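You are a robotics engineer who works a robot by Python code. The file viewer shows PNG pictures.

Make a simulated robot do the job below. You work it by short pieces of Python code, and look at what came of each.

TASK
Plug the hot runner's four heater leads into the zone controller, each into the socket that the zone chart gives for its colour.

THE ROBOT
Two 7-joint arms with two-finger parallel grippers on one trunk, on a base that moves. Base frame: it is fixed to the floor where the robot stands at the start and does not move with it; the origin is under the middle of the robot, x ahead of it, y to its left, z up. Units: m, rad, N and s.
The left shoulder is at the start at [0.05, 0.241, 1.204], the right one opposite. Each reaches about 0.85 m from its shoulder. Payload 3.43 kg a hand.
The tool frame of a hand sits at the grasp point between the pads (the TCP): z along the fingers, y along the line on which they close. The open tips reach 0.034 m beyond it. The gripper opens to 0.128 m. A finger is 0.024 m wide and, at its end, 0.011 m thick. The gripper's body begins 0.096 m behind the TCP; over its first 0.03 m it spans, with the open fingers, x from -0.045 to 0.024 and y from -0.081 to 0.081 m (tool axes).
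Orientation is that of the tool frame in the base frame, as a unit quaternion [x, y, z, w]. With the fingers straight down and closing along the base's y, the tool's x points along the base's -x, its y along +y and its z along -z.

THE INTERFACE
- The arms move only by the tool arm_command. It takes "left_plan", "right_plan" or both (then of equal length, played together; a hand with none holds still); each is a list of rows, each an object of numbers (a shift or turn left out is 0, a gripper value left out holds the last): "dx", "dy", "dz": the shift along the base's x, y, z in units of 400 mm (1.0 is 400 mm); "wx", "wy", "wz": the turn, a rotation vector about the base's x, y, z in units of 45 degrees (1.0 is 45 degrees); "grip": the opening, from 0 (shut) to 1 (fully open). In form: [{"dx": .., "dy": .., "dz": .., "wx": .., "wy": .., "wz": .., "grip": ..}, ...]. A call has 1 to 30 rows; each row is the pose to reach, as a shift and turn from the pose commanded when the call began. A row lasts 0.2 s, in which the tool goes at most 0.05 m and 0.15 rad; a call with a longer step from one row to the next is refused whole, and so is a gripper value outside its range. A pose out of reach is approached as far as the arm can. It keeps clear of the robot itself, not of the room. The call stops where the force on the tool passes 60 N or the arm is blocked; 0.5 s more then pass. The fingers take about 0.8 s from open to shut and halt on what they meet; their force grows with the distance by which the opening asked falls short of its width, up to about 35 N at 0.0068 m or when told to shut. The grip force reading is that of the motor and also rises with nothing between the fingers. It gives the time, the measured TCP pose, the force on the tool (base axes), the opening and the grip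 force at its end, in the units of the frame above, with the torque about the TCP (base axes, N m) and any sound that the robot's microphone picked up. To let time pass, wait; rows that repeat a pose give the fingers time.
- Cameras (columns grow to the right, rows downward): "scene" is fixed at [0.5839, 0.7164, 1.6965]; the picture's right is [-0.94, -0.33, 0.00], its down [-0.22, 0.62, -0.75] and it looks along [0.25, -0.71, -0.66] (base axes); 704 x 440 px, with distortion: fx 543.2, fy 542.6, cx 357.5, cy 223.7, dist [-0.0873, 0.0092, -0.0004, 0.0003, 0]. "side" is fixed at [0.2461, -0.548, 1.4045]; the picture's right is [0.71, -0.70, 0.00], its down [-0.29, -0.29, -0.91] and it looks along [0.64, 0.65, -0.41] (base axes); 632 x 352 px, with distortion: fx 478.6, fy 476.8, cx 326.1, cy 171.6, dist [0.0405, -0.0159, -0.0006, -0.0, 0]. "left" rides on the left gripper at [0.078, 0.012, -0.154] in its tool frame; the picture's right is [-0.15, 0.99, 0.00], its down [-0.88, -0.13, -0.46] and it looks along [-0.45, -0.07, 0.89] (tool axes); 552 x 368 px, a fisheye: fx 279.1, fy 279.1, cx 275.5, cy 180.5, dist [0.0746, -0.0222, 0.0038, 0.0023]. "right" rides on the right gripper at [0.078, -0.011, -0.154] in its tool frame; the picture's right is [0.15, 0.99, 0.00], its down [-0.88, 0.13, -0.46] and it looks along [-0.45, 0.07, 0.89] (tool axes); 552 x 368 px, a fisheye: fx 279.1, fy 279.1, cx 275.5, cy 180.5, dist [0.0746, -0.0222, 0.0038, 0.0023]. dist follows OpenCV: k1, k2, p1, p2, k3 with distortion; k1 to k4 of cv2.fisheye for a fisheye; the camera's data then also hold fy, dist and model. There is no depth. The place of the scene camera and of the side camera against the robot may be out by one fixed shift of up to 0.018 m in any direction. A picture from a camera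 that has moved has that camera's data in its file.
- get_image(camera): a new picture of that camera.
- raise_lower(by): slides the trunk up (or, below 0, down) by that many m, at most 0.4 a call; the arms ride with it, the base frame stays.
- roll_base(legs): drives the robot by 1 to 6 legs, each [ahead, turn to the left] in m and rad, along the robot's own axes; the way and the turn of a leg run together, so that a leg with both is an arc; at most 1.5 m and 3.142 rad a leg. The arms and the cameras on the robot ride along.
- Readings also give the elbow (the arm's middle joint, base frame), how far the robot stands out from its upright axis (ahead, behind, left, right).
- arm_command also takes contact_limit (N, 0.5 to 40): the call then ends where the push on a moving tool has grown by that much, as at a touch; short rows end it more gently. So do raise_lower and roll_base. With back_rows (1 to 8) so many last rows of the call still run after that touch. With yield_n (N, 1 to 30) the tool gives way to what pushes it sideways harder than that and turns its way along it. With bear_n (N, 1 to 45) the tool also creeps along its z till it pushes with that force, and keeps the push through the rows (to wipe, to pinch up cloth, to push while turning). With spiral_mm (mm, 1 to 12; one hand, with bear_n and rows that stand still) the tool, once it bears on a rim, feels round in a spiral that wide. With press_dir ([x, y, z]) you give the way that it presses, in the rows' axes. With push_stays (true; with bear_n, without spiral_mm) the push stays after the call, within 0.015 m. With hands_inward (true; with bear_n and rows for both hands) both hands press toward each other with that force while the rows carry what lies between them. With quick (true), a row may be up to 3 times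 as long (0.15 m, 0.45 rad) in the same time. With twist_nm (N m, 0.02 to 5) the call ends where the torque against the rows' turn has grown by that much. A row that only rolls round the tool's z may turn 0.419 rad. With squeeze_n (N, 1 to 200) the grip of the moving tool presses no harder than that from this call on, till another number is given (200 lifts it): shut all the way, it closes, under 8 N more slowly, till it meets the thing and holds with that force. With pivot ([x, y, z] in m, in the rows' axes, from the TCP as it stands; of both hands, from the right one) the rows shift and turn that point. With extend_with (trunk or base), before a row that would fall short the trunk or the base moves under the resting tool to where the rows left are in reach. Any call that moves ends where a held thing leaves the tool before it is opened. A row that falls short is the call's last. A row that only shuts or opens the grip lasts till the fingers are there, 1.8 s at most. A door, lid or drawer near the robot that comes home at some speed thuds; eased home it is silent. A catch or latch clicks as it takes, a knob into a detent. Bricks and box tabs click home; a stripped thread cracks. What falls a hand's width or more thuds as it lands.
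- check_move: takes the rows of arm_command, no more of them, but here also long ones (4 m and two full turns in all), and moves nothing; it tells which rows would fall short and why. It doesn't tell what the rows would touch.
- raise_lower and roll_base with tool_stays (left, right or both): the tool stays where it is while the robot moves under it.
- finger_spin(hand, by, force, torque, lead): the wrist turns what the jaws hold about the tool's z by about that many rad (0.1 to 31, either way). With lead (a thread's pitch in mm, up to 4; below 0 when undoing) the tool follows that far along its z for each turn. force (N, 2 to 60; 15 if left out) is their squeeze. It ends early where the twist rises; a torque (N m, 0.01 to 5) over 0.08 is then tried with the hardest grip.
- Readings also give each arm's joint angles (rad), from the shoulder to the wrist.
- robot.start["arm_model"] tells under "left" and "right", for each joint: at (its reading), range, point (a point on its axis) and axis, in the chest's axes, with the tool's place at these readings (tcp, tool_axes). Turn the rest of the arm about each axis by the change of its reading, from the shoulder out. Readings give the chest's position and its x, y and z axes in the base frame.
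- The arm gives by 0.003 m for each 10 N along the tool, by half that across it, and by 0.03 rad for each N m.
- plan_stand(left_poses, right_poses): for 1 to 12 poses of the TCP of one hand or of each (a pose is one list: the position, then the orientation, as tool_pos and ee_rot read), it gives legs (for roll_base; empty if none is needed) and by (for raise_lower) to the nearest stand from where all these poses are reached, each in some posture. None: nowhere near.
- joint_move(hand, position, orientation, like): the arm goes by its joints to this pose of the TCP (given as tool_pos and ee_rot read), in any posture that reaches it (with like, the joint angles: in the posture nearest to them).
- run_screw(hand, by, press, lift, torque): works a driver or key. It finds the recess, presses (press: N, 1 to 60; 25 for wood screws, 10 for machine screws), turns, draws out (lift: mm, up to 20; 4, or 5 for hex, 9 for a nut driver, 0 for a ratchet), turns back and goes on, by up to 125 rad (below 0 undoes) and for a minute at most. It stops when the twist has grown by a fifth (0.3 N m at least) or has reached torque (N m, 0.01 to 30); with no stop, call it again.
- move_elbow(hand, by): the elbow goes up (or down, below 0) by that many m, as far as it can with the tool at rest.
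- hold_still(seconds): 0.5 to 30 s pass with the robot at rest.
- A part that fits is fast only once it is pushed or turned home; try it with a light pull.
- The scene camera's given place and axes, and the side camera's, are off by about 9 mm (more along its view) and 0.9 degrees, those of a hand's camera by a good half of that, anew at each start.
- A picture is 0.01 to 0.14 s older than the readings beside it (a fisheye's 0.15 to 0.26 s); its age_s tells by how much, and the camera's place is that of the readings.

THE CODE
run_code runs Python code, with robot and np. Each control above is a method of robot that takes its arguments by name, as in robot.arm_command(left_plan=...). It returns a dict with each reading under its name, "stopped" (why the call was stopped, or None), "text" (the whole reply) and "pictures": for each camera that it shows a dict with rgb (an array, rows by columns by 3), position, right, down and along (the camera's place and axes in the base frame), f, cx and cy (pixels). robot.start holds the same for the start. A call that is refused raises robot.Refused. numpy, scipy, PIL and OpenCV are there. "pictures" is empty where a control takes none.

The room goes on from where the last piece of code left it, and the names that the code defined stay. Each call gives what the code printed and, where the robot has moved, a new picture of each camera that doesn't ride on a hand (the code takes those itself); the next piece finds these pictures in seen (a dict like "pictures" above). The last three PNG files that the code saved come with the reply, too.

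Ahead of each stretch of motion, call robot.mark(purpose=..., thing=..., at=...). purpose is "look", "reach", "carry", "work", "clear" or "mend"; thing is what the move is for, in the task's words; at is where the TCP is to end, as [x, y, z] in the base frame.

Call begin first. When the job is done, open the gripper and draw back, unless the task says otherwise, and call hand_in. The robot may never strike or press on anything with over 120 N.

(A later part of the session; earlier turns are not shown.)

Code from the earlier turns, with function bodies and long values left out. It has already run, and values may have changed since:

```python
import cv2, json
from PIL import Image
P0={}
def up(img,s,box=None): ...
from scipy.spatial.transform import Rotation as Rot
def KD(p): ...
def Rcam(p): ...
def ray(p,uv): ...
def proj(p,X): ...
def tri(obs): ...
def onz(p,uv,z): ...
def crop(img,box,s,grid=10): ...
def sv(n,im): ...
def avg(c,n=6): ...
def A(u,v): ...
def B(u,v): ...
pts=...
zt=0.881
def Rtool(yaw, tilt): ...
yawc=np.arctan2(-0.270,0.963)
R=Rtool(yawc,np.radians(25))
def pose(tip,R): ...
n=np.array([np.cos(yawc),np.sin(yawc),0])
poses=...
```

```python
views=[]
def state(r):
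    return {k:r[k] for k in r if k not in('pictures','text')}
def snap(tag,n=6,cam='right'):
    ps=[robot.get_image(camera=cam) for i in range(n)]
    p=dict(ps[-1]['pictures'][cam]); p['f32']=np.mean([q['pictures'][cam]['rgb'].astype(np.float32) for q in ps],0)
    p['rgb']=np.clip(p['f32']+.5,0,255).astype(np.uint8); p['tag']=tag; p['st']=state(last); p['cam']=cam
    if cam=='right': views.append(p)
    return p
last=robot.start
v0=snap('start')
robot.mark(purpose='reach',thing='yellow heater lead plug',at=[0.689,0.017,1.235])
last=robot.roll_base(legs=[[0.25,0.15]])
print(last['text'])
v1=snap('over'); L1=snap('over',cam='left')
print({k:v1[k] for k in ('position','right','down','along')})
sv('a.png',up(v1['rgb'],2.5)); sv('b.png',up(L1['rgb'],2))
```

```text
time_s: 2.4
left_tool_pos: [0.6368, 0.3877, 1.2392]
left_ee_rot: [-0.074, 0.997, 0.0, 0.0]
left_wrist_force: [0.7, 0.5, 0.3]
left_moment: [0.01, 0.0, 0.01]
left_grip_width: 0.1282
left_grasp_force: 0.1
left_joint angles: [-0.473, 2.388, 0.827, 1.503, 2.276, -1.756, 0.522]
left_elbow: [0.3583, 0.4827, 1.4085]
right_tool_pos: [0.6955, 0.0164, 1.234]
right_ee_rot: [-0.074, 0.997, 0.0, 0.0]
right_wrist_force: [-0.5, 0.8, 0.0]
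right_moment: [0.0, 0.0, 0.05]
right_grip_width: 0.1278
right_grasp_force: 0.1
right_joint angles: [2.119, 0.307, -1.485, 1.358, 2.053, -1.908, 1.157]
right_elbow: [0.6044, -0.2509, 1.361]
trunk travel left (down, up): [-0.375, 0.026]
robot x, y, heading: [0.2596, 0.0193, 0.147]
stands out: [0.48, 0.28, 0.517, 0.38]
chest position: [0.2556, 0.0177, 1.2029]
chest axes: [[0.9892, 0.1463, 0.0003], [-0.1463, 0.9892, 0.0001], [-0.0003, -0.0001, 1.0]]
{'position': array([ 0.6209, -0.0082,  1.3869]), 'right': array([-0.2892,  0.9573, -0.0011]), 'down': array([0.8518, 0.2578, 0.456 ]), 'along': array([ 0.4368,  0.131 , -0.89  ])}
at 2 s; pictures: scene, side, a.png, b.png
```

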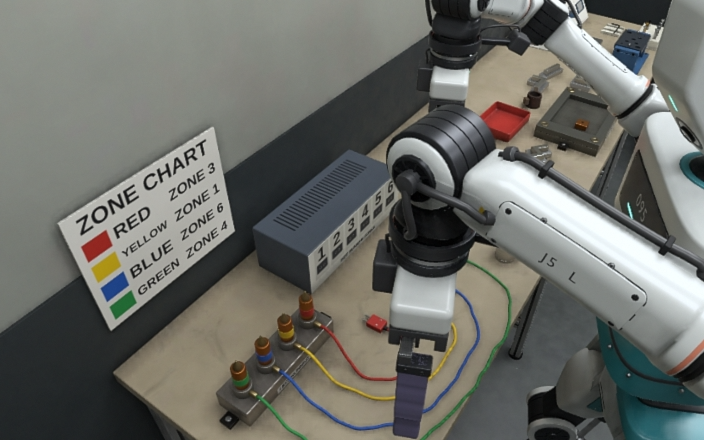

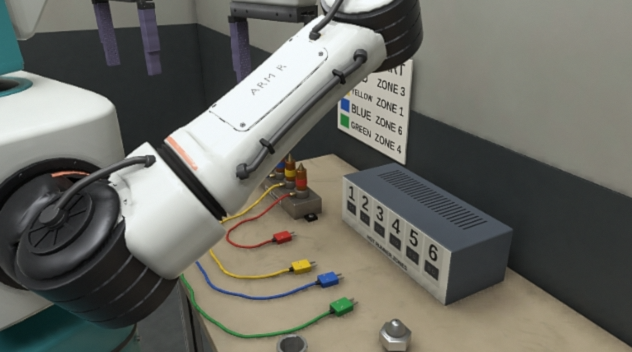

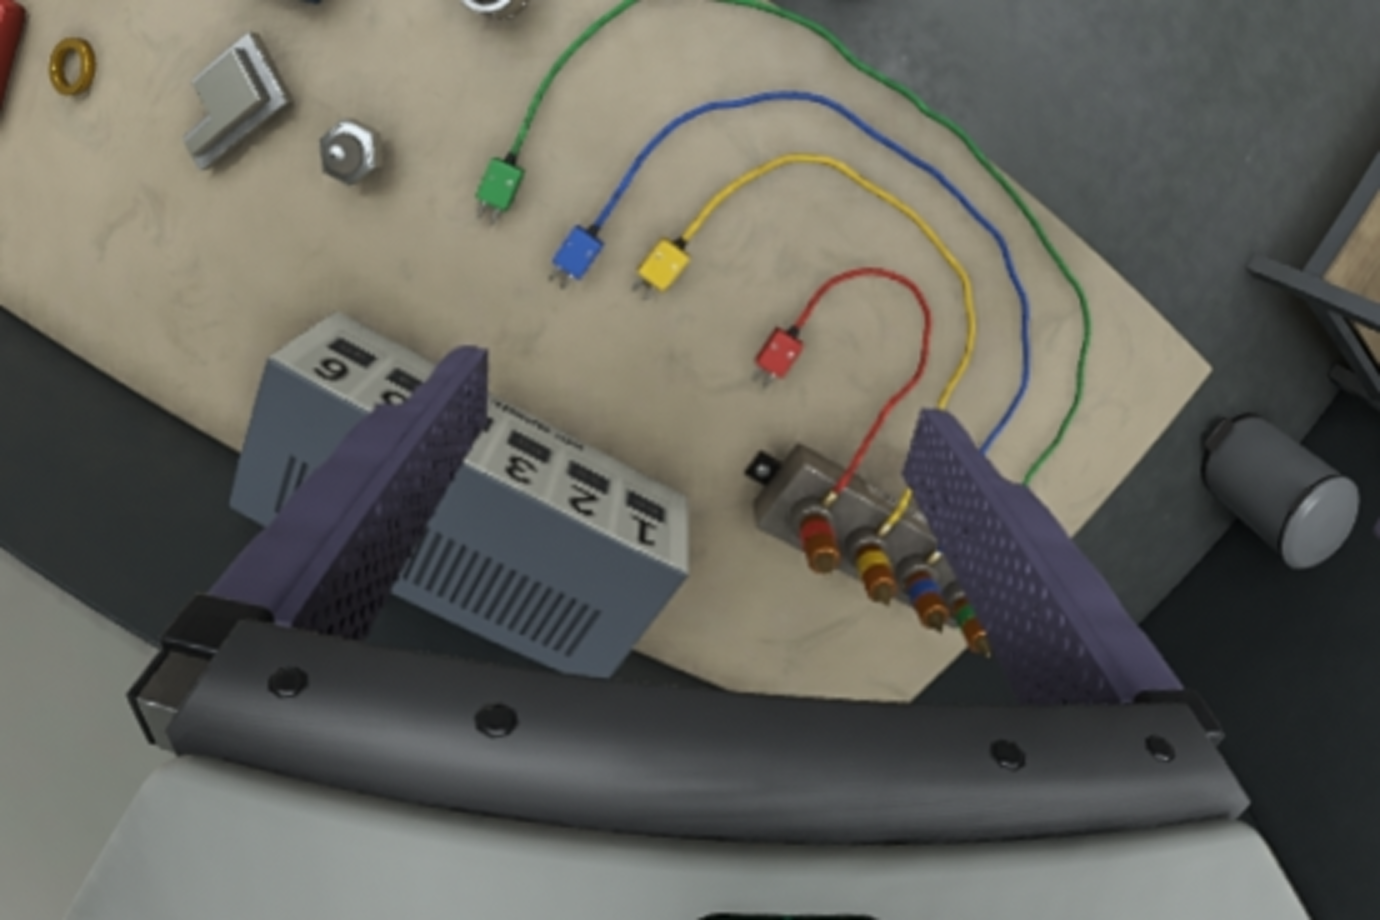

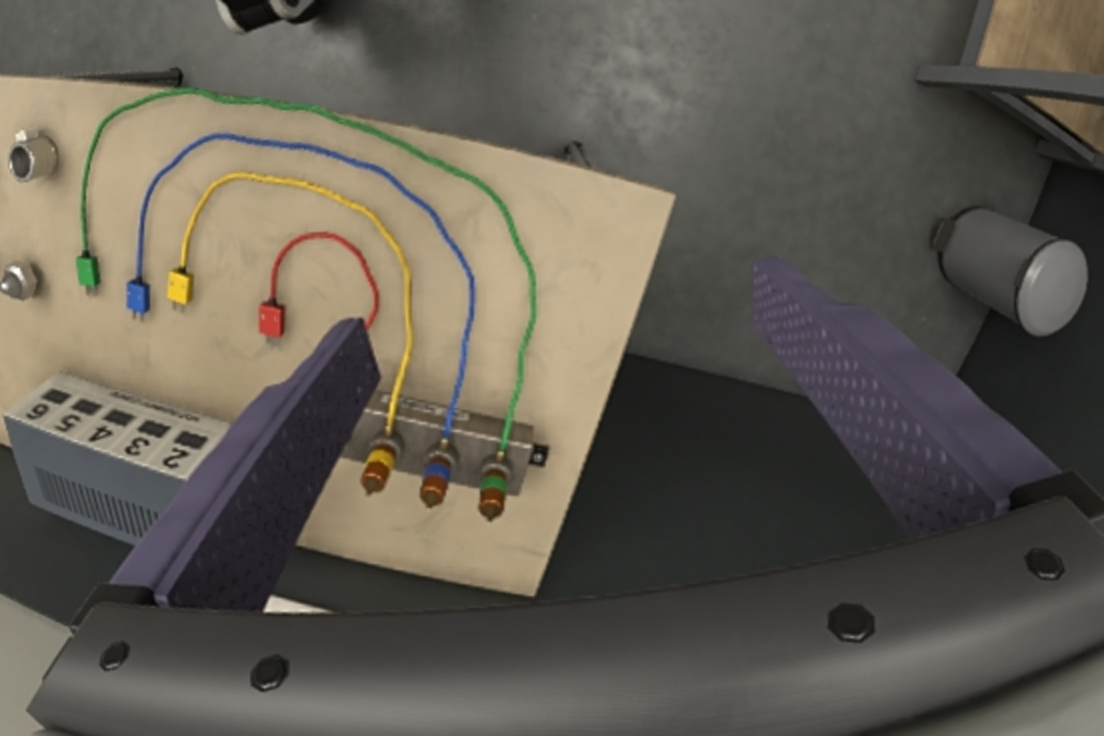

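```python
cs={'FL':((402.3,287),(306,258.7)),'FR':((410,280.3),(310.7,265)),'BR':((422,288),(295.5,269.5)),'BL':((415,295),(291,262.5))}
Y={k:tri([(P0['scene'],a),(P0['side'],b)])[0] for k,(a,b) in cs.items()}
print(Y)
d=(Y['FL']+Y['FR']-Y['BL']-Y['BR'])/2; w=(Y['FL']-Y['FR']+Y['BL']-Y['BR'])/2
print(np.linalg.norm(d),np.degrees(np.arctan2(d[1],d[0])),np.linalg.norm(w),np.degrees(np.arctan2(w[1],w[0]))-90)
def C25(u,v): return ((u+.5)/2.5-.5,(v+.5)/2.5-.5)
def C2(u,v): return ((u+.5)/2-.5,(v+.5)/2-.5)
ob={'red':((779,352),(657,1228-736),(271,319)),'yel':((664,264),(578,1193-736),(180,285)),'blu':((577,252),(522,1192-736),(138,297)),'grn':((499,182),(465,1160-736),(88,270))}
for k,(a,b,c) in ob.items():
    print(k,*tri([(v1,C25(*a)),(v0,C2(*b))]), *tri([(v1,C25(*a)),(v0,C2(*b)),(L1,C2(*c))]))
sv('a.png',crop(v1['rgb'],(180,50,340,165),8))
```

```text
{'FL': array([0.7385, 0.004 , 0.8913]), 'FR': array([ 0.7292, -0.0179,  0.8925]), 'BR': array([ 0.7018, -0.0072,  0.8909]), 'BL': array([0.7103, 0.0149, 0.8907])}
0.02984615436469723 -21.325432609273484 0.023717535566257317 -22.05907386553703
red [0.7656 0.1061 0.8856] [array([0.1, 0. ]), array([-0.1,  0. ])] [0.7609 0.1022 0.8971] [array([-0.3, -0.8]), array([-0.4,  1.5]), array([ 0.8, -1.1])]
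yel [0.726  0.0042 0.887 ] [array([0.2, 0. ]), array([-0.1,  0. ])] [0.7199 0.002  0.9012] [array([-0.3, -1.9]), array([-0.4,  1.6]), array([ 1.1, -0.2])]
blu [ 0.7349 -0.0582  0.8857] [array([ 0.5, -0. ]), array([-0.4,  0.1])] [ 0.7286 -0.0588  0.902 ] [array([-0.4, -1.7]), array([-0.6,  2.2]), array([ 1.3, -1. ])]
grn [ 0.6993 -0.1242  0.8893] [array([ 0.5, -0. ]), array([-0.4,  0.1])] [ 0.6939 -0.123   0.904 ] [array([-0.3, -2.1]), array([-0.6,  1.9]), array([ 1.2, -0.4])]
at 2 s; pictures: a.png
```

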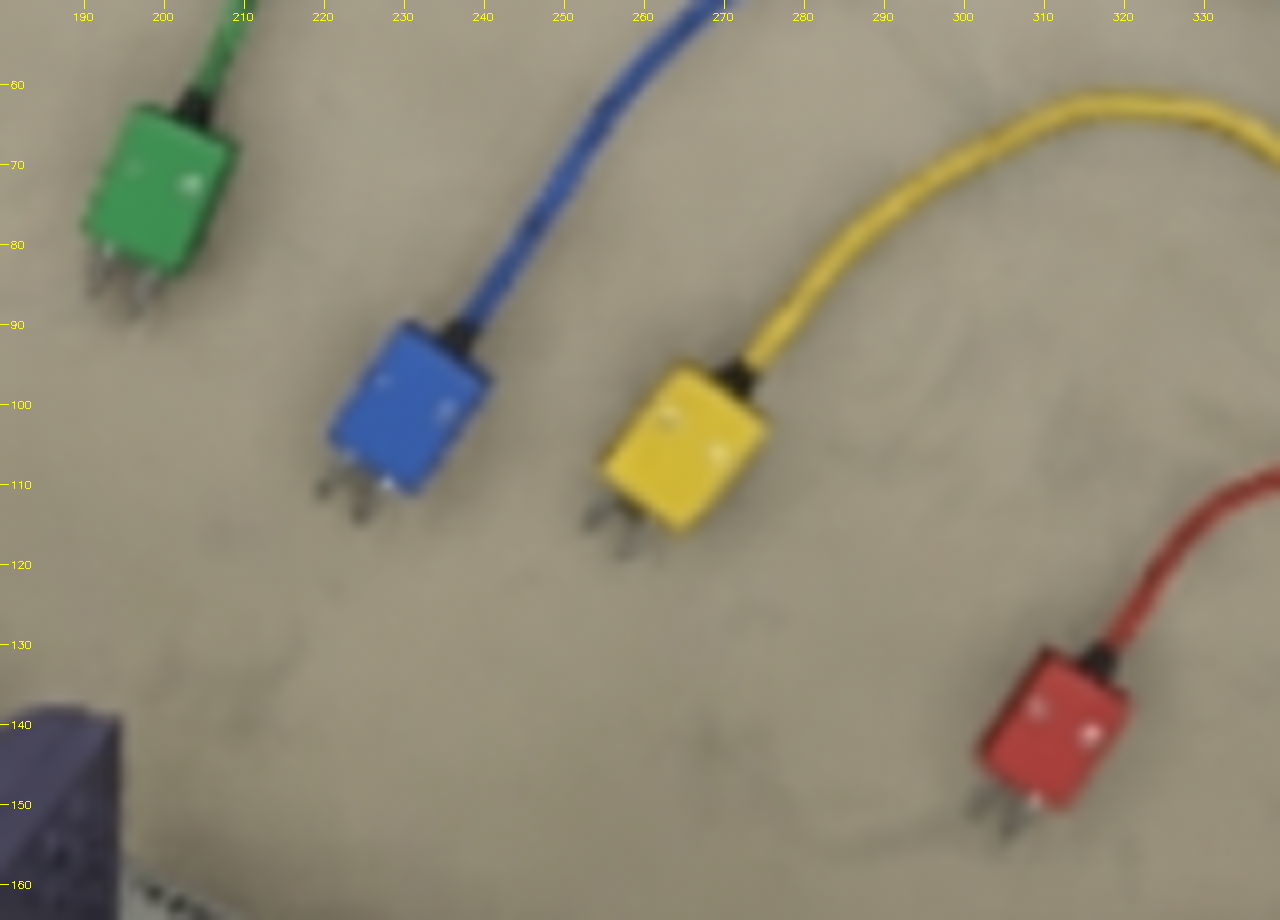

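```python
TILT=np.radians(20)
log=[]
def cur():
    return np.array(last['right_tool_pos'],float),Rot.from_quat(last['right_ee_rot'])
def mkrows(way,R1=None,grip=None,vmax=0.04,wmax=0.12,p0=None,R0=None,gspan=(0,1),rspan=(0,1),nmin=2):
    # smooth path through way (list of TCP points, last is the goal); eased start and stop
    if p0 is None: p0,R0=cur()
    pts=np.array([p0]+[np.array(w,float) for w in way])
    if len(pts)>2:
        from math import comb
        k=len(pts)-1; tt=np.linspace(0,1,200)
        dense=sum(comb(k,i)*((1-tt)**(k-i)*tt**i)[:,None]*pts[i] for i in range(k+1))
    else: dense=np.linspace(pts[0],pts[1],200)
    s=np.r_[0,np.cumsum(np.linalg.norm(np.diff(dense,axis=0),axis=1))]; L=s[-1]
    rv=(R1*R0.inv()).as_rotvec() if R1 is not None else np.zeros(3)
    N=int(max(nmin,np.ceil(1.5*L/vmax),np.ceil(1.5*np.linalg.norm(rv)/wmax/(rspan[1]-rspan[0]))))
    g0=last['right_grip_width']/0.128
    rows=[]
    for i in range(1,N+1):
        u=i/N; e=u*u*(3-2*u)
        p=np.array([np.interp(e*L,s,dense[:,j]) for j in range(3)]) if L>1e-9 else p0
        ur=np.clip((u-rspan[0])/(rspan[1]-rspan[0]),0,1); er=ur*ur*(3-2*ur)
        d=(p-p0)/0.4; w=rv*er/(np.pi/4)
        row=dict(dx=float(d[0]),dy=float(d[1]),dz=float(d[2]),wx=float(w[0]),wy=float(w[1]),wz=float(w[2]))
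        if grip is not None:
            ug=np.clip((u-gspan[0])/(gspan[1]-gspan[0]),0,1); row['grip']=float(np.clip(g0+(grip-g0)*ug,0,1))
        rows.append(row)
    return rows
def show(r):
    print('t',r['time_s'],'stopped',r['stopped'],'pos',r['right_tool_pos'],'rot',r['right_ee_rot'],'F',r['right_wrist_force'],'M',r['right_moment'],'w',r['right_grip_width'],'gf',r['right_grasp_force'],'chest',r['chest position'])
    known=('time_s','left_','right_','trunk','robot x','stands','chest')
    for l in r['text'].split('\n'):
        if not l.startswith(known): print('  >',l)
def go(rows,**kw):
    global last
    last=robot.arm_command(right_plan=rows,**kw); log.append((rows,kw,state(last))); show(last); return last
Rg=Rtool(np.radians(-21.7),TILT); zg=Rg.as_matrix()[:,2]
tip=np.array([0.722,0.001,0.886])
hov=tip-zg*(0.034+0.06)
rows=mkrows([hov],Rg,grip=0.40)
print(len(rows),hov, robot.check_move(right_plan=rows)['text'])
robot.mark(purpose='reach',thing='yellow heater lead plug',at=list(hov))
go(rows); print(last['right_joint angles'],last['right_elbow'])
v2=snap('hovY'); sv('a.png',up(v2['rgb'],2.5))
```

```text
10 [0.6921 0.0129 0.9743] every row is in reach
t 4.8 stopped None pos [0.6924, 0.0138, 0.9728] rot [0.183, 0.968, -0.032, 0.171] F [1.1, -0.3, 0.5] M [0.0, 0.02, 0.02] w 0.051 gf 0.1 chest [0.2561, 0.0179, 1.2024]
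  > right joints allow a turn about the tool's z of: [0.873, -5.061]
[1.957, 0.269, -1.99, 1.943, 1.515, -1.34, 2.164] [0.6307, -0.2338, 1.3088]
at 5 s; pictures: scene, side, a.png
```

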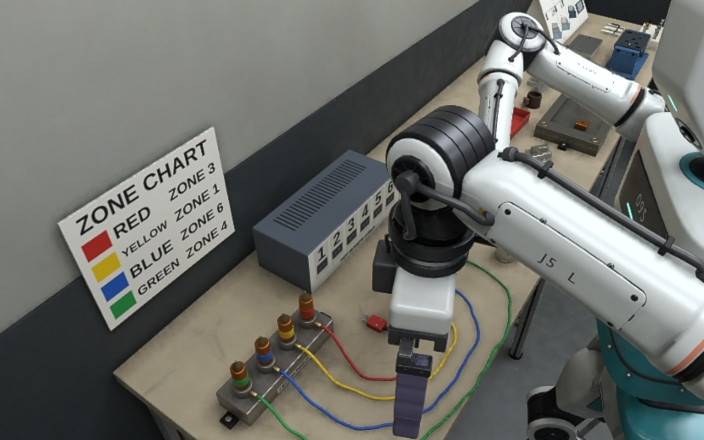

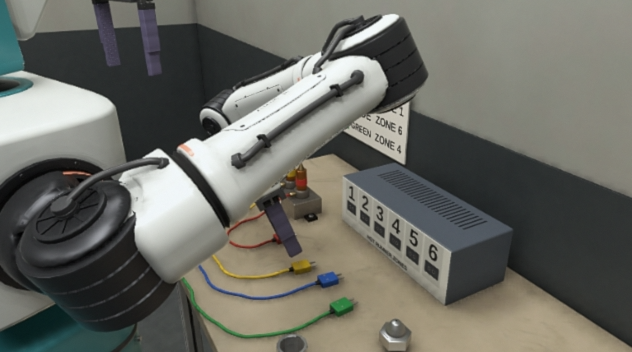

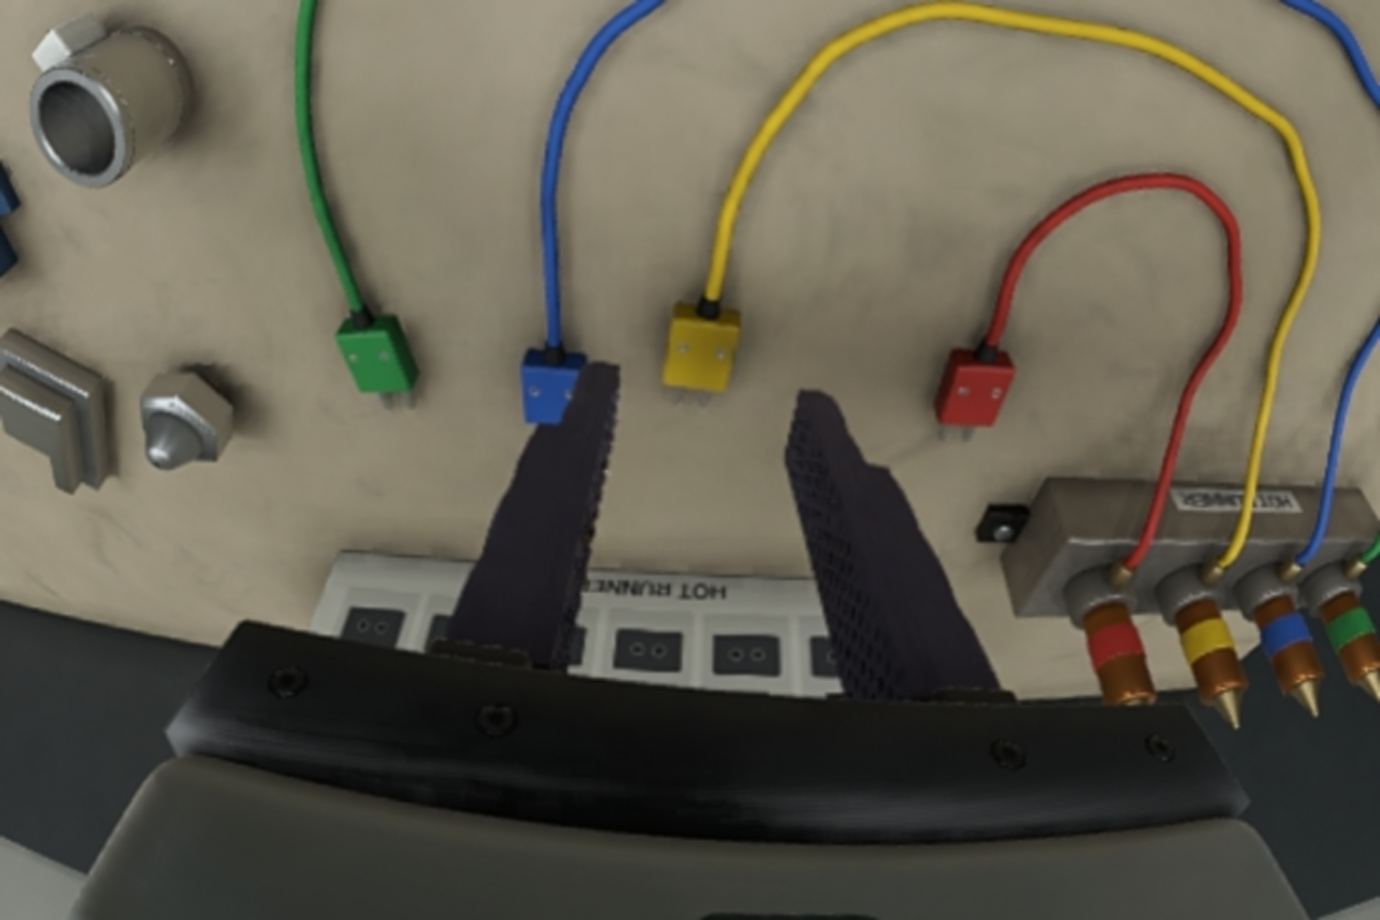

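```python
def enh(p,box,s,grid=10,lo=None,hi=None,g=1.0):
    x0,y0,x1,y1=box; f=p.get('f32',p['rgb'].astype(np.float32)); sub=f[y0:y1,x0:x1]
    lo=np.percentile(sub,0.5) if lo is None else lo; hi=np.percentile(sub,99.8) if hi is None else hi
    im=(np.clip((f-lo)/(hi-lo),0,1)**g*255).astype(np.uint8)
    return crop(im,box,s,grid)
sv('a.png',enh(v2,(200,110,345,195),9))
sv('b.png',enh(v2,(235,240,340,285),13,g=0.6))
sv('c.png',np.hstack([enh(v2,(125,115,175,175),9),enh(v2,(365,125,415,185),9),enh(v2,(120,215,175,275),9,g=0.6)]))
```

```text
at 5 s; pictures: a.png, b.png, c.png
```

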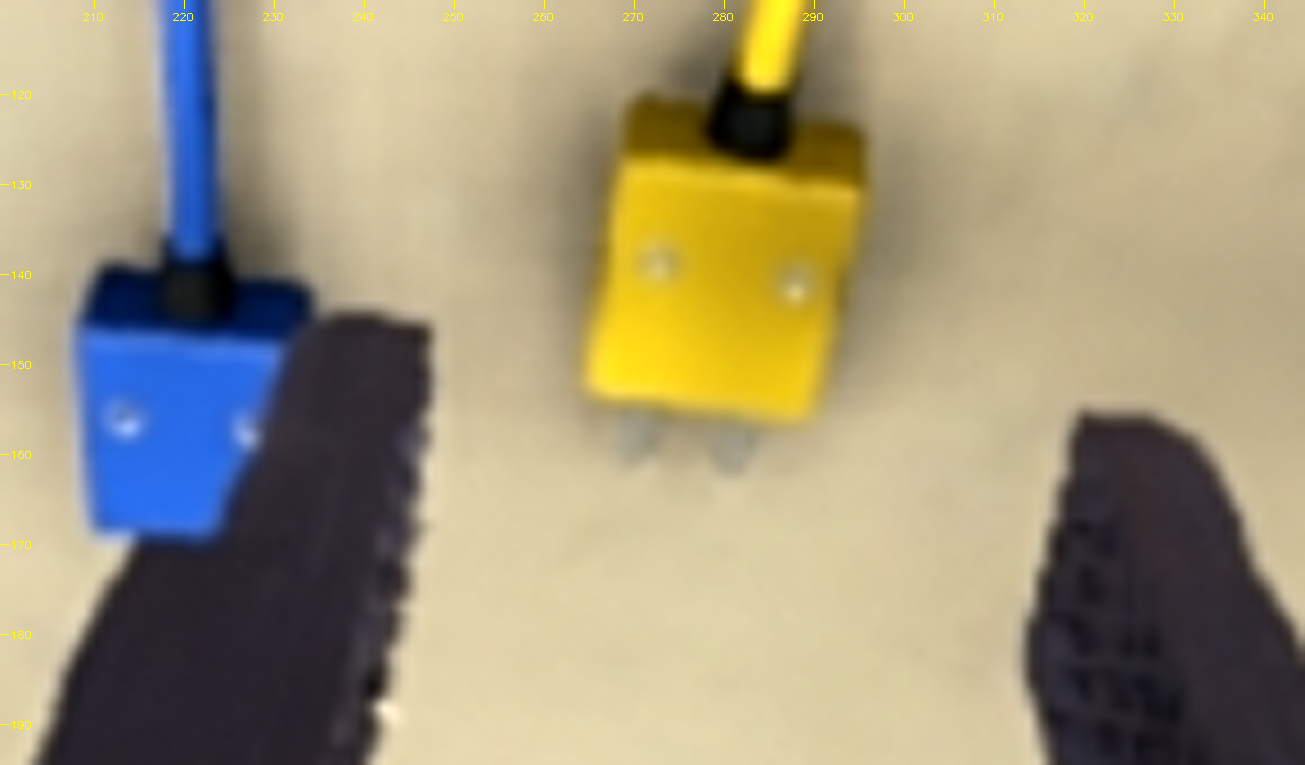

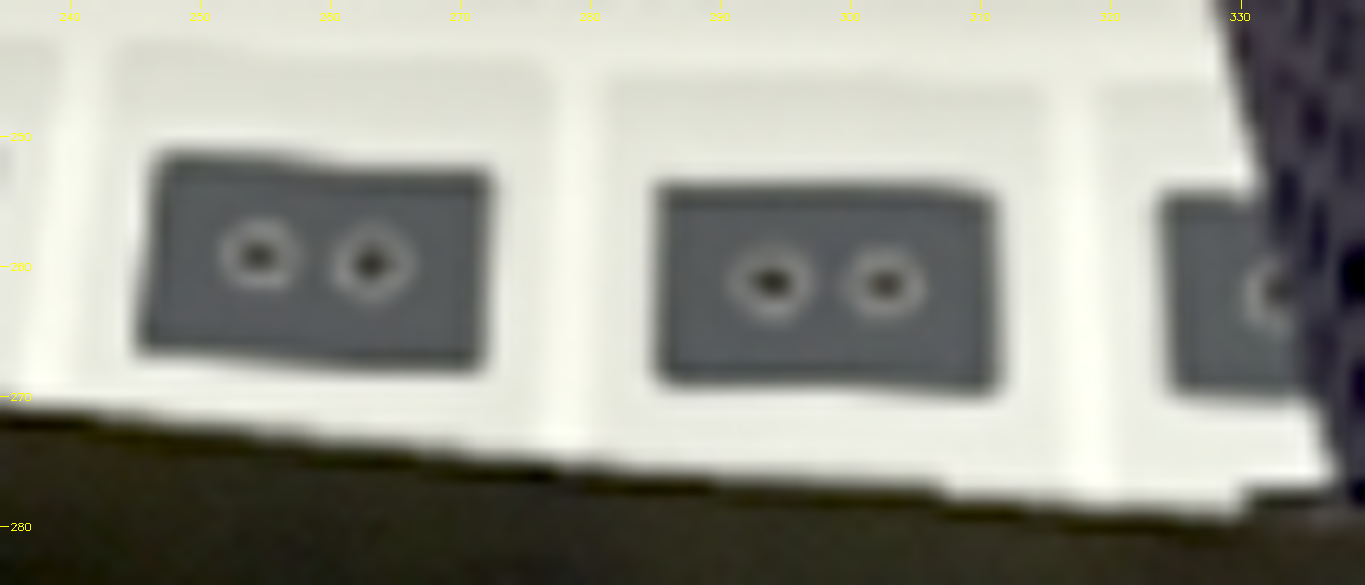

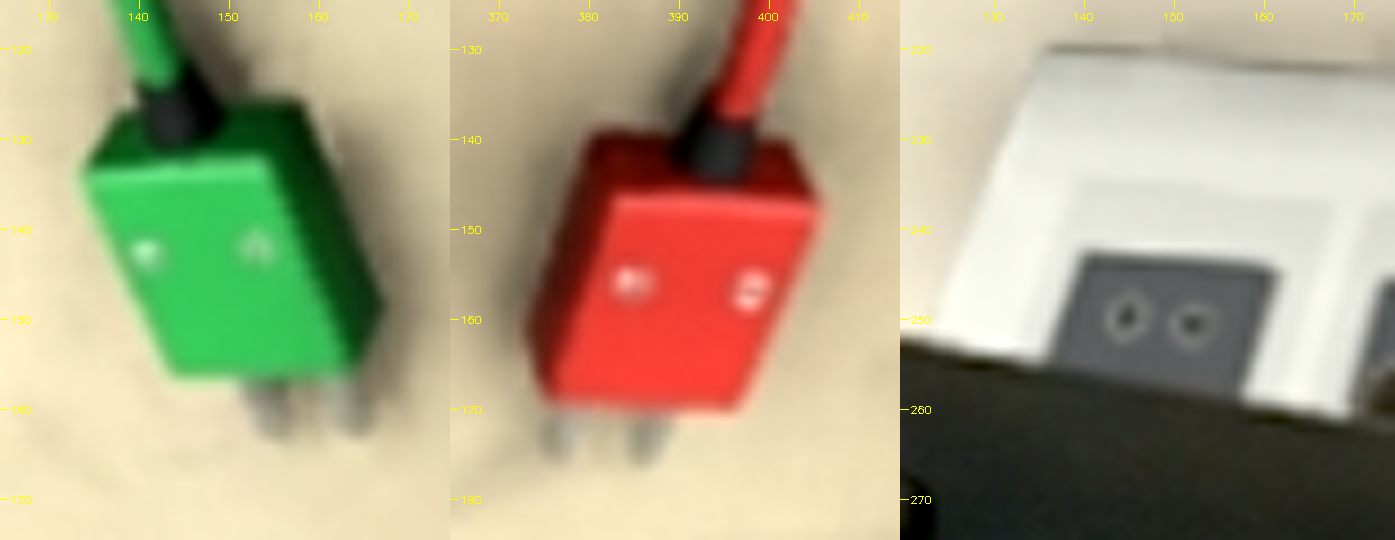

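```python
from scipy.ndimage import map_coordinates, gaussian_filter
AM=robot.start['arm_model']['right']
def fk(st):
    q=np.array(st['right_joint angles']); T=np.eye(4)
    for i in range(7):
        a=np.array(AM['axis'][i]); a=a/np.linalg.norm(a); pt=np.array(AM['point'][i])
        Rj=Rot.from_rotvec(a*(q[i]-AM['at'][i])).as_matrix(); Tj=np.eye(4); Tj[:3,:3]=Rj; Tj[:3,3]=pt-Rj@pt; T=T@Tj
    p=T[:3,:3]@np.array(AM['tcp'])+T[:3,3]; R=T[:3,:3]@np.array(AM['tool_axes']).T
    C=np.array(st['chest axes']).T
    return C@p+np.array(st['chest position']), Rot.from_matrix(C@R)
for v in views:
    Rt=Rot.from_quat(v['st']['right_ee_rot']); pt=np.array(v['st']['right_tool_pos'])
    pf,Rf=fk(v['st'])
    print(v['tag'],Rt.inv().apply(v['position']-pt),(Rt.inv()*Rot.from_matrix(Rcam(v))).as_rotvec(),'fk-read',pf-pt,(Rf*Rt.inv()).as_rotvec())
    w=v['st']['right_grip_width']/2
    print(proj(v,pt+Rt.apply([[0.012,-w,0.034],[0.012,w,0.034],[-0.012,w,0.034],[-0.012,-w,0.034]])))
sv('a.png',np.hstack([enh(v1,(160,130,210,185),11,g=0.6),enh(v1,(350,155,400,210),11,g=0.6)]))
```

```text
start [ 0.0763 -0.013  -0.1531] [-0.3894 -0.3345  1.3976] fk-read [ 0.0006  0.0012 -0.0007] [-0.0006  0.0032 -0.0014]
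[[191.2669 131.5818]
 [365.3524 155.6493]
 [356.9044 184.0492]
 [190.547  162.2302]]
over [ 0.0774 -0.0133 -0.1529] [-0.3892 -0.3379  1.3967] fk-read [ 0.0001 -0.0009 -0.0007] [-0.0007  0.0008 -0.0007]
[[192.204  132.5227]
 [366.0289 156.7038]
 [357.5282 184.9905]
 [191.4735 163.0592]]
hovY [ 0.0765 -0.0121 -0.1546] [-0.3883 -0.3347  1.3987] fk-read [ 0.001  -0.001  -0.0001] [ 0.0028  0.0015 -0.0023]
[[243.5416 137.7523]
 [314.0539 147.4499]
 [307.7117 176.9798]
 [240.4311 168.1991]]
at 5 s; pictures: a.png
```

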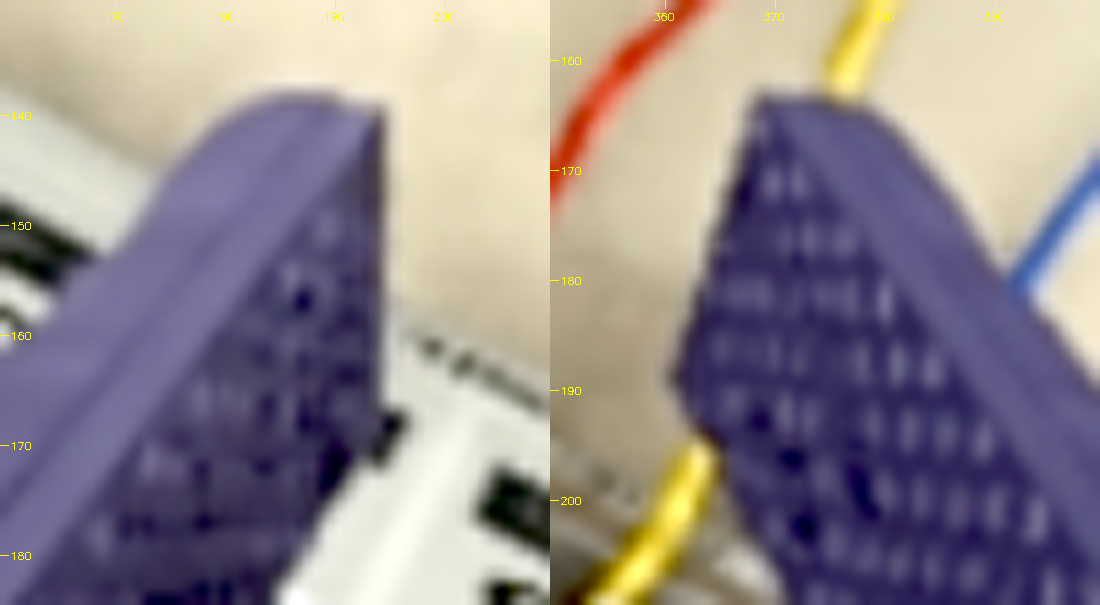

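```python
def fproj(p,c):
    # c: camera-frame points
    x=c[:,0]/c[:,2]; y=c[:,1]/c[:,2]; D=p['dist']
    if p['model']=='fisheye':
        r=np.hypot(x,y)+1e-12; th=np.arctan(r); t2=th*th
        s=th*(1+t2*(D[0]+t2*(D[1]+t2*(D[2]+t2*D[3]))))/r; xd=x*s; yd=y*s
    else:
        r2=x*x+y*y; s=1+r2*(D[0]+r2*(D[1]+r2*D[4]))
        xd=x*s+2*D[2]*x*y+D[3]*(r2+2*x*x); yd=y*s+D[2]*(r2+2*y*y)+2*D[3]*x*y
    return np.c_[p['f']*xd+p['cx'],p['fy']*yd+p['cy']]
def rz(a): return np.array([[np.cos(a),-np.sin(a),0],[np.sin(a),np.cos(a),0],[0,0,1]])
def rv2m(v): return cv2.Rodrigues(np.array(v,float))[0]
class Model:
    def __init__(s): s.v={}; s.prior={}; s.views={}; s.obs={}; s.extra={}
    def add(s,k,val,sig,mean=None):
        val=np.atleast_1d(np.array(val,float)); s.v[k]=val.copy(); s.prior[k]=(val.copy() if mean is None else np.array(mean,float),np.broadcast_to(np.array(sig,float),val.shape).copy())
    def addview(s,name,p,cam):
        p['R']=Rcam(p); p['camname']=cam; s.views[name]=p
        if 'f32' not in p: p['f32']=p['rgb'].astype(np.float32)
        if cam in('left','right'): s.add('n_'+name,np.zeros(6),[.0006]*3+[.0015]*3)
    def pose(s,name,V=None):
        V=V or s.v; p=s.views[name]; m=V['m_'+p['camname']]; R=p['R']; o=np.array(p['position'])
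        if 'n_'+name in V: n=V['n_'+name]; R=rv2m(n[3:])@R; o=o+n[:3]
        else: o=o+V['shift']
        return o+R@m[:3],R@rv2m(m[3:])
    def tool(s,name,V=None):
        V=V or s.v; p=s.views[name]; n=V['n_'+name]; R=rv2m(n[3:])@p['R']; o=np.array(p['position'])+n[:3]
        Rt=R@RM.T; return o-Rt@V['tm'],Rt
    def world(s,obj,loc,name,V):
        # loc: function of V giving local points
        X=loc(V)
        if obj=='ctl': c=V['ctl']; return X@rz(c[2]).T+np.array([c[0],c[1],V['zt'][0]])
        if obj=='tool': o,R=s.tool(name,V); return X@R.T+o
        if obj=='w': return X
        if obj.startswith('held'):
            o,R=s.tool(name,V); h=V[obj]; return (X@(RH@rv2m(h[3:])).T+h[:3])@R.T+o
        c=V[obj]
        if len(c)==6: return X@(rz(c[5])@rv2m([c[3],c[4],0])).T+c[:3]
        return X@rz(c[2]).T+np.array([c[0],c[1],V['zt'][0]+V['pd'][2]/2])
    def pr(s,name,obj,loc,V=None):
        V=V or s.v; o,R=s.pose(name,V); return fproj(s.views[name],(s.world(obj,loc,name,V)-o)@R)
    def res1(s,key,V):
        name,obj,loc,uv,nrm,sig=s.obs[key]; d=s.pr(name,obj,loc,V)-uv
        return (d.ravel() if nrm is None else (d*nrm).sum(1))/sig
    def solve(s,free=None,iters=6,verbose=False):
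        free=free or list(s.v); sl={}; i=0
        for k in free: sl[k]=slice(i,i+len(s.v[k])); i+=len(s.v[k])
        N=i
        class Tr(dict):
            def __getitem__(d,k): d.used.add(k); return dict.__getitem__(d,k)
        fs=[(lambda V,key=key:s.res1(key,V),True) for key in s.obs]+[(f,False) for f in s.extra.values()]
        for it in range(iters):
            H=np.zeros((N,N)); g=np.zeros(N)
            for k in free:
                m,sg=s.prior[k]; H[sl[k],sl[k]]+=np.diag(1/sg**2); g[sl[k]]+=(s.v[k]-m)/sg**2
            for f,rob in fs:
                T=Tr(s.v); T.used=set(); r=f(T); ks=[k for k in T.used if k in sl]
                if not ks or not len(r): continue
                cols=[];J=[]
                for k in ks:
                    for j in range(len(s.v[k])):
                        V=dict(s.v); x=s.v[k].copy(); x[j]+=1e-6; V[k]=x; J.append((f(V)-r)/1e-6); cols.append(sl[k].start+j)
                J=np.array(J).T; w=1/(1+(r/1.5)**2) if rob and it>0 else (1/np.sqrt(1+(r/3)**2) if rob else np.ones(len(r)))
                H[np.ix_(cols,cols)]+=J.T@(J*w[:,None]); g[cols]+=J.T@(w*r)
            dx=-np.linalg.solve(H,g)
            for k in free: s.v[k]=s.v[k]+dx[sl[k]]
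        C=np.linalg.inv(H); s.sd={k:np.sqrt(np.diag(C)[sl[k]]) for k in free}
    def pts(s,key,name,obj,loc,uv,sig=0.5): s.obs[key]=(name,obj,loc,np.array(uv,float).reshape(-1,2),None,sig)
    def edges(s,key,name,obj,segs,rng=2.0,sig=0.5,step=2.5,mask=None,ming=8,trim=0.15):
        # segs(V)-> (E,2,3) local edges; finds the image edge along each normal
        p=s.views[name]; img=p['f32']; E=s.pr(name,obj,lambda V:segs(V).reshape(-1,3)).reshape(-1,2,2)
        idx=[];ts=[]
        for e in range(len(E)):
            L=np.linalg.norm(E[e,1]-E[e,0]); tr=max(1.5/max(L,1e-3),min(trim,4/max(L,1e-3)))
            if tr>=0.5: continue
            k=int(np.clip(L*(1-2*tr)/step,1,14))
            for t in (np.linspace(tr,1-tr,k) if k>1 else [0.5]): idx.append(e); ts.append(t)
        if not idx: s.obs.pop(key,None); return
        idx=np.array(idx); ts=np.array(ts)
        def mk(idx,ts):
            def loc(V):
                S=segs(V); return S[idx,0]*(1-ts)[:,None]+S[idx,1]*ts[:,None]
            return loc
        u=s.pr(name,obj,mk(idx,ts)); tg=s.pr(name,obj,mk(idx,ts+1e-3))-u; tg/=np.linalg.norm(tg,axis=1)[:,None]; nr=np.c_[-tg[:,1],tg[:,0]]
        ss=np.arange(-rng-1,rng+1.01,0.1); keep=[];uv=[]
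        H_,W_=img.shape[:2]
        for i in range(len(u)):
            if not(4<u[i,0]<W_-4 and 4<u[i,1]<H_-4): continue
            mm=p.get('mask') if mask is None else mask
            if mm is not None and mm is not False and mm[int(round(u[i,1])),int(round(u[i,0]))]: continue
            prof=0
            for o in(-0.8,0,0.8):
                q=u[i]+ss[:,None]*nr[i]+o*tg[i]
                prof=prof+np.stack([map_coordinates(p.setdefault('spl',[__import__('scipy').ndimage.spline_filter(img[...,c]) for c in range(3)])[c] if 'spl' not in p else p['spl'][c],[q[:,1],q[:,0]],order=3,prefilter=False) for c in range(3)],1)/3
            gr=np.linalg.norm(prof[12:]-prof[:-12],axis=1)/1.2; sc=ss[6:-6]
            j=np.argmax(gr*np.exp(-0.5*(sc/(1.5*rng))**2))
            while 0<j<len(gr)-1 and (gr[j+1]>gr[j] or gr[j-1]>gr[j]): j+=1 if gr[j+1]>gr[j] else -1
            if j in(0,len(gr)-1) or gr[j]<ming: continue
            keep.append(i); uv.append(u[i]+sc[j]*nr[i])
        if not keep: s.obs.pop(key,None); return
        s.obs[key]=(name,obj,mk(idx[keep],ts[keep]),np.array(uv),nr[keep],sig)
    def report(s,pref=''):
        for k in s.obs:
            if pref in k:
                r=s.res1(k,s.v)*s.obs[k][5]; print(k,len(r),'med %.2f rms %.2f'%(np.median(abs(r)),np.sqrt(np.mean(r**2))),end=' | ')
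        print()
RM=np.mean([(Rot.from_quat(v['st']['right_ee_rot']).inv()*Rot.from_matrix(Rcam(v))).as_matrix() for v in views],0); U_,_,V_=np.linalg.svd(RM); RM=U_@V_
RH=Rtool(0,TILT).as_matrix().T
M=Model()
M.add('shift',np.zeros(3),0.008); M.add('tm',[0.0772,-0.0122,-0.1537],0.0008)
for c in('scene','side'): M.add('m_'+c,np.zeros(6),[.005,.005,.008]+[.010]*3)
for c in('left','right'): M.add('m_'+c,np.zeros(6),[.003,.003,.005]+[.006]*3)
M.addview('scene',P0['scene'],'scene'); M.addview('side',P0['side'],'side')
for nme,v in(('v0',v0),('v1',v1),('v2',v2)): M.addview(nme,v,'right')
M.addview('L1',L1,'left')
M.add('zt',0.880,0.02); M.add('ctl',[0.8617,-0.086,yawc],[.03,.03,.1])
M.add('cd',[0.1622,0.104,0.134],0.01)     # half width, height, depth
M.add('sk',[0.05,0.047,0.0165,0.012,0.0055,0.0],[.002,.005,.002,.002,.001,.001])  # pitch, height, plate half w, half h, half pin gap, plate proud
M.add('pd',[0.030,0.024,0.012],0.003)
M.add('fg',[0.0115,0.034,0.0],[.001,.0005,.001])
for k,q in dict(red=(0.7614,0.1008,-17),yel=(0.72,-0.002,-21.7),blu=(0.728,-0.064,-19),grn=(0.6925,-0.13,-8)).items(): M.add(k,[q[0],q[1],np.radians(q[2])],[.03,.03,.3])
def sock(i,dy=0,dz=0): return lambda V:np.array([[-V['sk'][5],(3.5-i)*V['sk'][0]+dy*V['sk'][4],V['sk'][1]]])
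def corner(sy,top,back=0): return lambda V:np.array([[back*V['cd'][2],sy*V['cd'][0],top*V['cd'][1]]])
def ptop(V): return np.array([[0,0,V['pd'][2]/2]])
for k,loc in {'ctl TL':corner(1,1),'ctl TR':corner(-1,1),'ctl BL':corner(1,0),'ctl BR':corner(-1,0),'backTL':corner(1,1,1),'backTR':corner(-1,1,1),**{'s%d'%i:sock(i) for i in range(1,7)}}.items():
    M.pts('i scene'+k,'scene','ctl',loc,pts[k][0],0.7); M.pts('i side'+k,'side','ctl',loc,pts[k][1],0.7)
for k in('red','yel','blu','grn'):
    M.pts('i scene'+k,'scene',k,ptop,pts[k][0],0.7); M.pts('i side'+k,'side',k,ptop,pts[k][1],0.7)
    M.pts('i v1'+k,'v1',k,ptop,C25(*ob[k][0]),0.7); M.pts('i v0'+k,'v0',k,ptop,C2(*ob[k][1]),0.7); M.pts('i L1'+k,'L1',k,ptop,C2(*ob[k][2]),0.7)
def ptc(V): a,b,c=V['pd']/2; return np.array([[-a,-b,c],[-a,b,c],[a,b,c],[a,-b,c]])
M.pts('i v2yel','v2','yel',ptc,[(268.7,127.3),(295.5,130.3),(290,156.5),(264.2,153.3)],0.7)
M.pts('i v2red','v2','red',ptc,[(383,146),(406,147),(397,170.2),(375.7,169.7)],0.7)
M.pts('i v2grn','v2','grn',ptc,[(133.5,133),(154.3,131.7),(163.5,156.2),(143.5,156.7)],0.7)
for i,(a,b) in {3:((254.5,259.2),(263.2,259.8)),2:((294,261.2),(302.7,261.4)),6:((144.8,249.5),(152.1,250.5))}.items():
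    M.pts('h v2 %dR'%i,'v2','ctl',sock(i,-1),a,0.3); M.pts('h v2 %dL'%i,'v2','ctl',sock(i,1),b,0.3)
for i,q in {1:(648,506),2:(588,476),3:(529,446),6:(353,351)}.items(): M.pts('i v1s%d'%i,'v1','ctl',sock(i),C25(*q),0.7)
for k,(loc,q) in dict(a=(corner(1,1),(688,574)),b=(corner(-1,1),(271,358)),c=(corner(1,0),(688,497)),d=(corner(-1,0),(337,313)),e=(corner(-1,1,1),(230,503))).items(): M.pts('i v1c'+k,'v1','ctl',loc,C25(*q),0.8)
def fing(w,which):
    def f(V):
        a,z,e=V['fg']; h=w/2+e; return np.array([[a,-h,z],[a,h,z],[-a,h,z],[-a,-h,z]])[which]
    return f
M.pts('f v1','v1','tool',fing(0.1278,[0,1,2,3]),[(194.7,138.7),(368.3,162.8),(360.3,189),(194,168)],0.6)
M.pts('f v2','v2','tool',fing(0.051,[0,1,2]),[(247.7,145.5),(319.3,155),(313.3,182)],0.6)
def tcpobs(name):
    st=M.views[name]['st']; pt=np.array(st['right_tool_pos']); Rt=Rot.from_quat(st['right_ee_rot']).as_matrix()
    def f(V):
        o,R=M.tool(name,V); return np.r_[(o-pt)/0.0007,cv2.Rodrigues(R@Rt.T)[0].ravel()/0.002]
    M.extra['tcp'+name]=f
for nme in('v0','v1','v2'): tcpobs(nme)
M.solve(iters=10)
def dump(ks=None):
    for k in ks or M.v:
        if not k.startswith('n_') or ks: print(k,M.v[k],M.sd.get(k))
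dump(); M.report()
```

```text
shift [-0.0015 -0.0047  0.0042] [0.0047 0.0044 0.005 ]
tm [ 0.077  -0.0127 -0.1535] [0.0004 0.0004 0.0004]
m_scene [ 0.0005  0.0003  0.0047 -0.0077 -0.008  -0.0023] [0.0044 0.0043 0.0054 0.0043 0.0045 0.0041]
m_side [ 0.     -0.0025 -0.0051 -0.0014 -0.0035 -0.0006] [0.0042 0.0042 0.0054 0.0042 0.0045 0.0041]
m_left [ 0.0012 -0.0012  0.0052  0.0018  0.0067  0.0022] [0.0025 0.0024 0.004  0.0046 0.0044 0.0046]
m_right [-0.0036 -0.0052 -0.0017 -0.0054  0.0027  0.0035] [0.0007 0.0008 0.0015 0.0025 0.0027 0.0021]
zt [0.8804] [0.0017]
ctl [ 0.8676 -0.0828 -0.2573] [0.0014 0.001  0.0035]
cd [0.1632 0.1057 0.1359] [0.0007 0.0011 0.0012]
sk [0.0502 0.0469 0.0165 0.012  0.0056 0.0009] [0.0002 0.001  0.002  0.002  0.0002 0.0006]
pd [0.0314 0.0238 0.0096] [0.0005 0.0004 0.0012]
fg [0.0114 0.0339 0.0006] [0.0002 0.0005 0.0004]
red [ 0.7632  0.1049 -0.219 ] [0.0013 0.0008 0.0206]
yel [ 0.7231  0.002  -0.3677] [0.0012 0.0007 0.019 ]
blu [ 0.7318 -0.0603 -0.3316] [0.0013 0.0011 0.3   ]
grn [ 0.6973 -0.1262 -0.2103] [0.0011 0.0011 0.0216]
i scenectl TL 2 med 0.06 rms 0.07 | i sidectl TL 2 med 0.31 rms 0.41 | i scenectl TR 2 med 0.28 rms 0.28 | i sidectl TR 2 med 0.37 rms 0.38 | i scenectl BL 2 med 0.37 rms 0.39 | i sidectl BL 2 med 0.15 rms 0.19 | i scenectl BR 2 med 0.31 rms 0.44 | i sidectl BR 2 med 0.07 rms 0.08 | i scenebackTL 2 med 0.18 rms 0.18 | i sidebackTL 2 med 0.46 rms 0.46 | i scenebackTR 2 med 0.15 rms 0.18 | i sidebackTR 2 med 0.30 rms 0.32 | i scenes1 2 med 0.71 rms 0.99 | i sides1 2 med 0.16 rms 0.16 | i scenes2 2 med 0.16 rms 0.21 | i sides2 2 med 0.12 rms 0.16 | i scenes3 2 med 0.08 rms 0.11 | i sides3 2 med 0.26 rms 0.26 | i scenes4 2 med 0.12 rms 0.16 | i sides4 2 med 0.14 rms 0.14 | i scenes5 2 med 0.17 rms 0.22 | i sides5 2 med 0.20 rms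 0.21 | i scenes6 2 med 0.31 rms 0.39 | i sides6 2 med 0.21 rms 0.27 | i scenered 2 med 0.05 rms 0.07 | i sidered 2 med 0.20 rms 0.20 | i v1red 2 med 0.70 rms 0.70 | i v0red 2 med 0.52 rms 0.53 | i L1red 2 med 0.24 rms 0.24 | i sceneyel 2 med 0.09 rms 0.09 | i sideyel 2 med 0.27 rms 0.28 | i v1yel 2 med 0.03 rms 0.04 | i v0yel 2 med 0.08 rms 0.08 | i L1yel 2 med 0.29 rms 0.34 | i sceneblu 2 med 0.17 rms 0.17 | i sideblu 2 med 0.05 rms 0.05 | i v1blu 2 med 0.10 rms 0.11 | i v0blu 2 med 0.32 rms 0.36 | i L1blu 2 med 0.29 rms 0.34 | i scenegrn 2 med 0.07 rms 0.08 | i sidegrn 2 med 0.14 rms 0.17 | i v1grn 2 med 0.22 rms 0.28 | i v0grn 2 med 0.13 rms 0.13 | i L1grn 2 med 0.22 rms 0.25 | i v2yel 8 med 0.21 rms 0.34 | i v2red 8 med 0.06 rms 0.14 | i v2grn 8 med 0.16 rms 0.23 | h v2 3R 2 med 0.07 rms 0.07 | h v2 3L 2 med 0.06 rms 0.07 | h v2 2R 2 med 0.02 rms 0.03 | h v2 2L 2 med 0.04 rms 0.05 | h v2 6R 2 med 0.02 rms 0.02 | h v2 6L 2 med 0.06 rms 0.08 | i v1s1 2 med 0.34 rms 0.43 | i v1s2 2 med 0.30 rms 0.35 | i v1s3 2 med 0.31 rms 0.37 | i v1s6 2 med 0.12 rms 0.16 | i v1ca 2 med 0.25 rms 0.28 | i v1cb 2 med 0.78 rms 0.78 | i v1cc 2 med 0.10 rms 0.15 | i v1cd 2 med 0.57 rms 0.74 | i v1ce 2 med 0.15 rms 0.15 | f v1 8 med 0.22 rms 0.27 | f v2 6 med 0.09 rms 0.30 |
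at 5 s; pictures: none, as the robot has not moved
```

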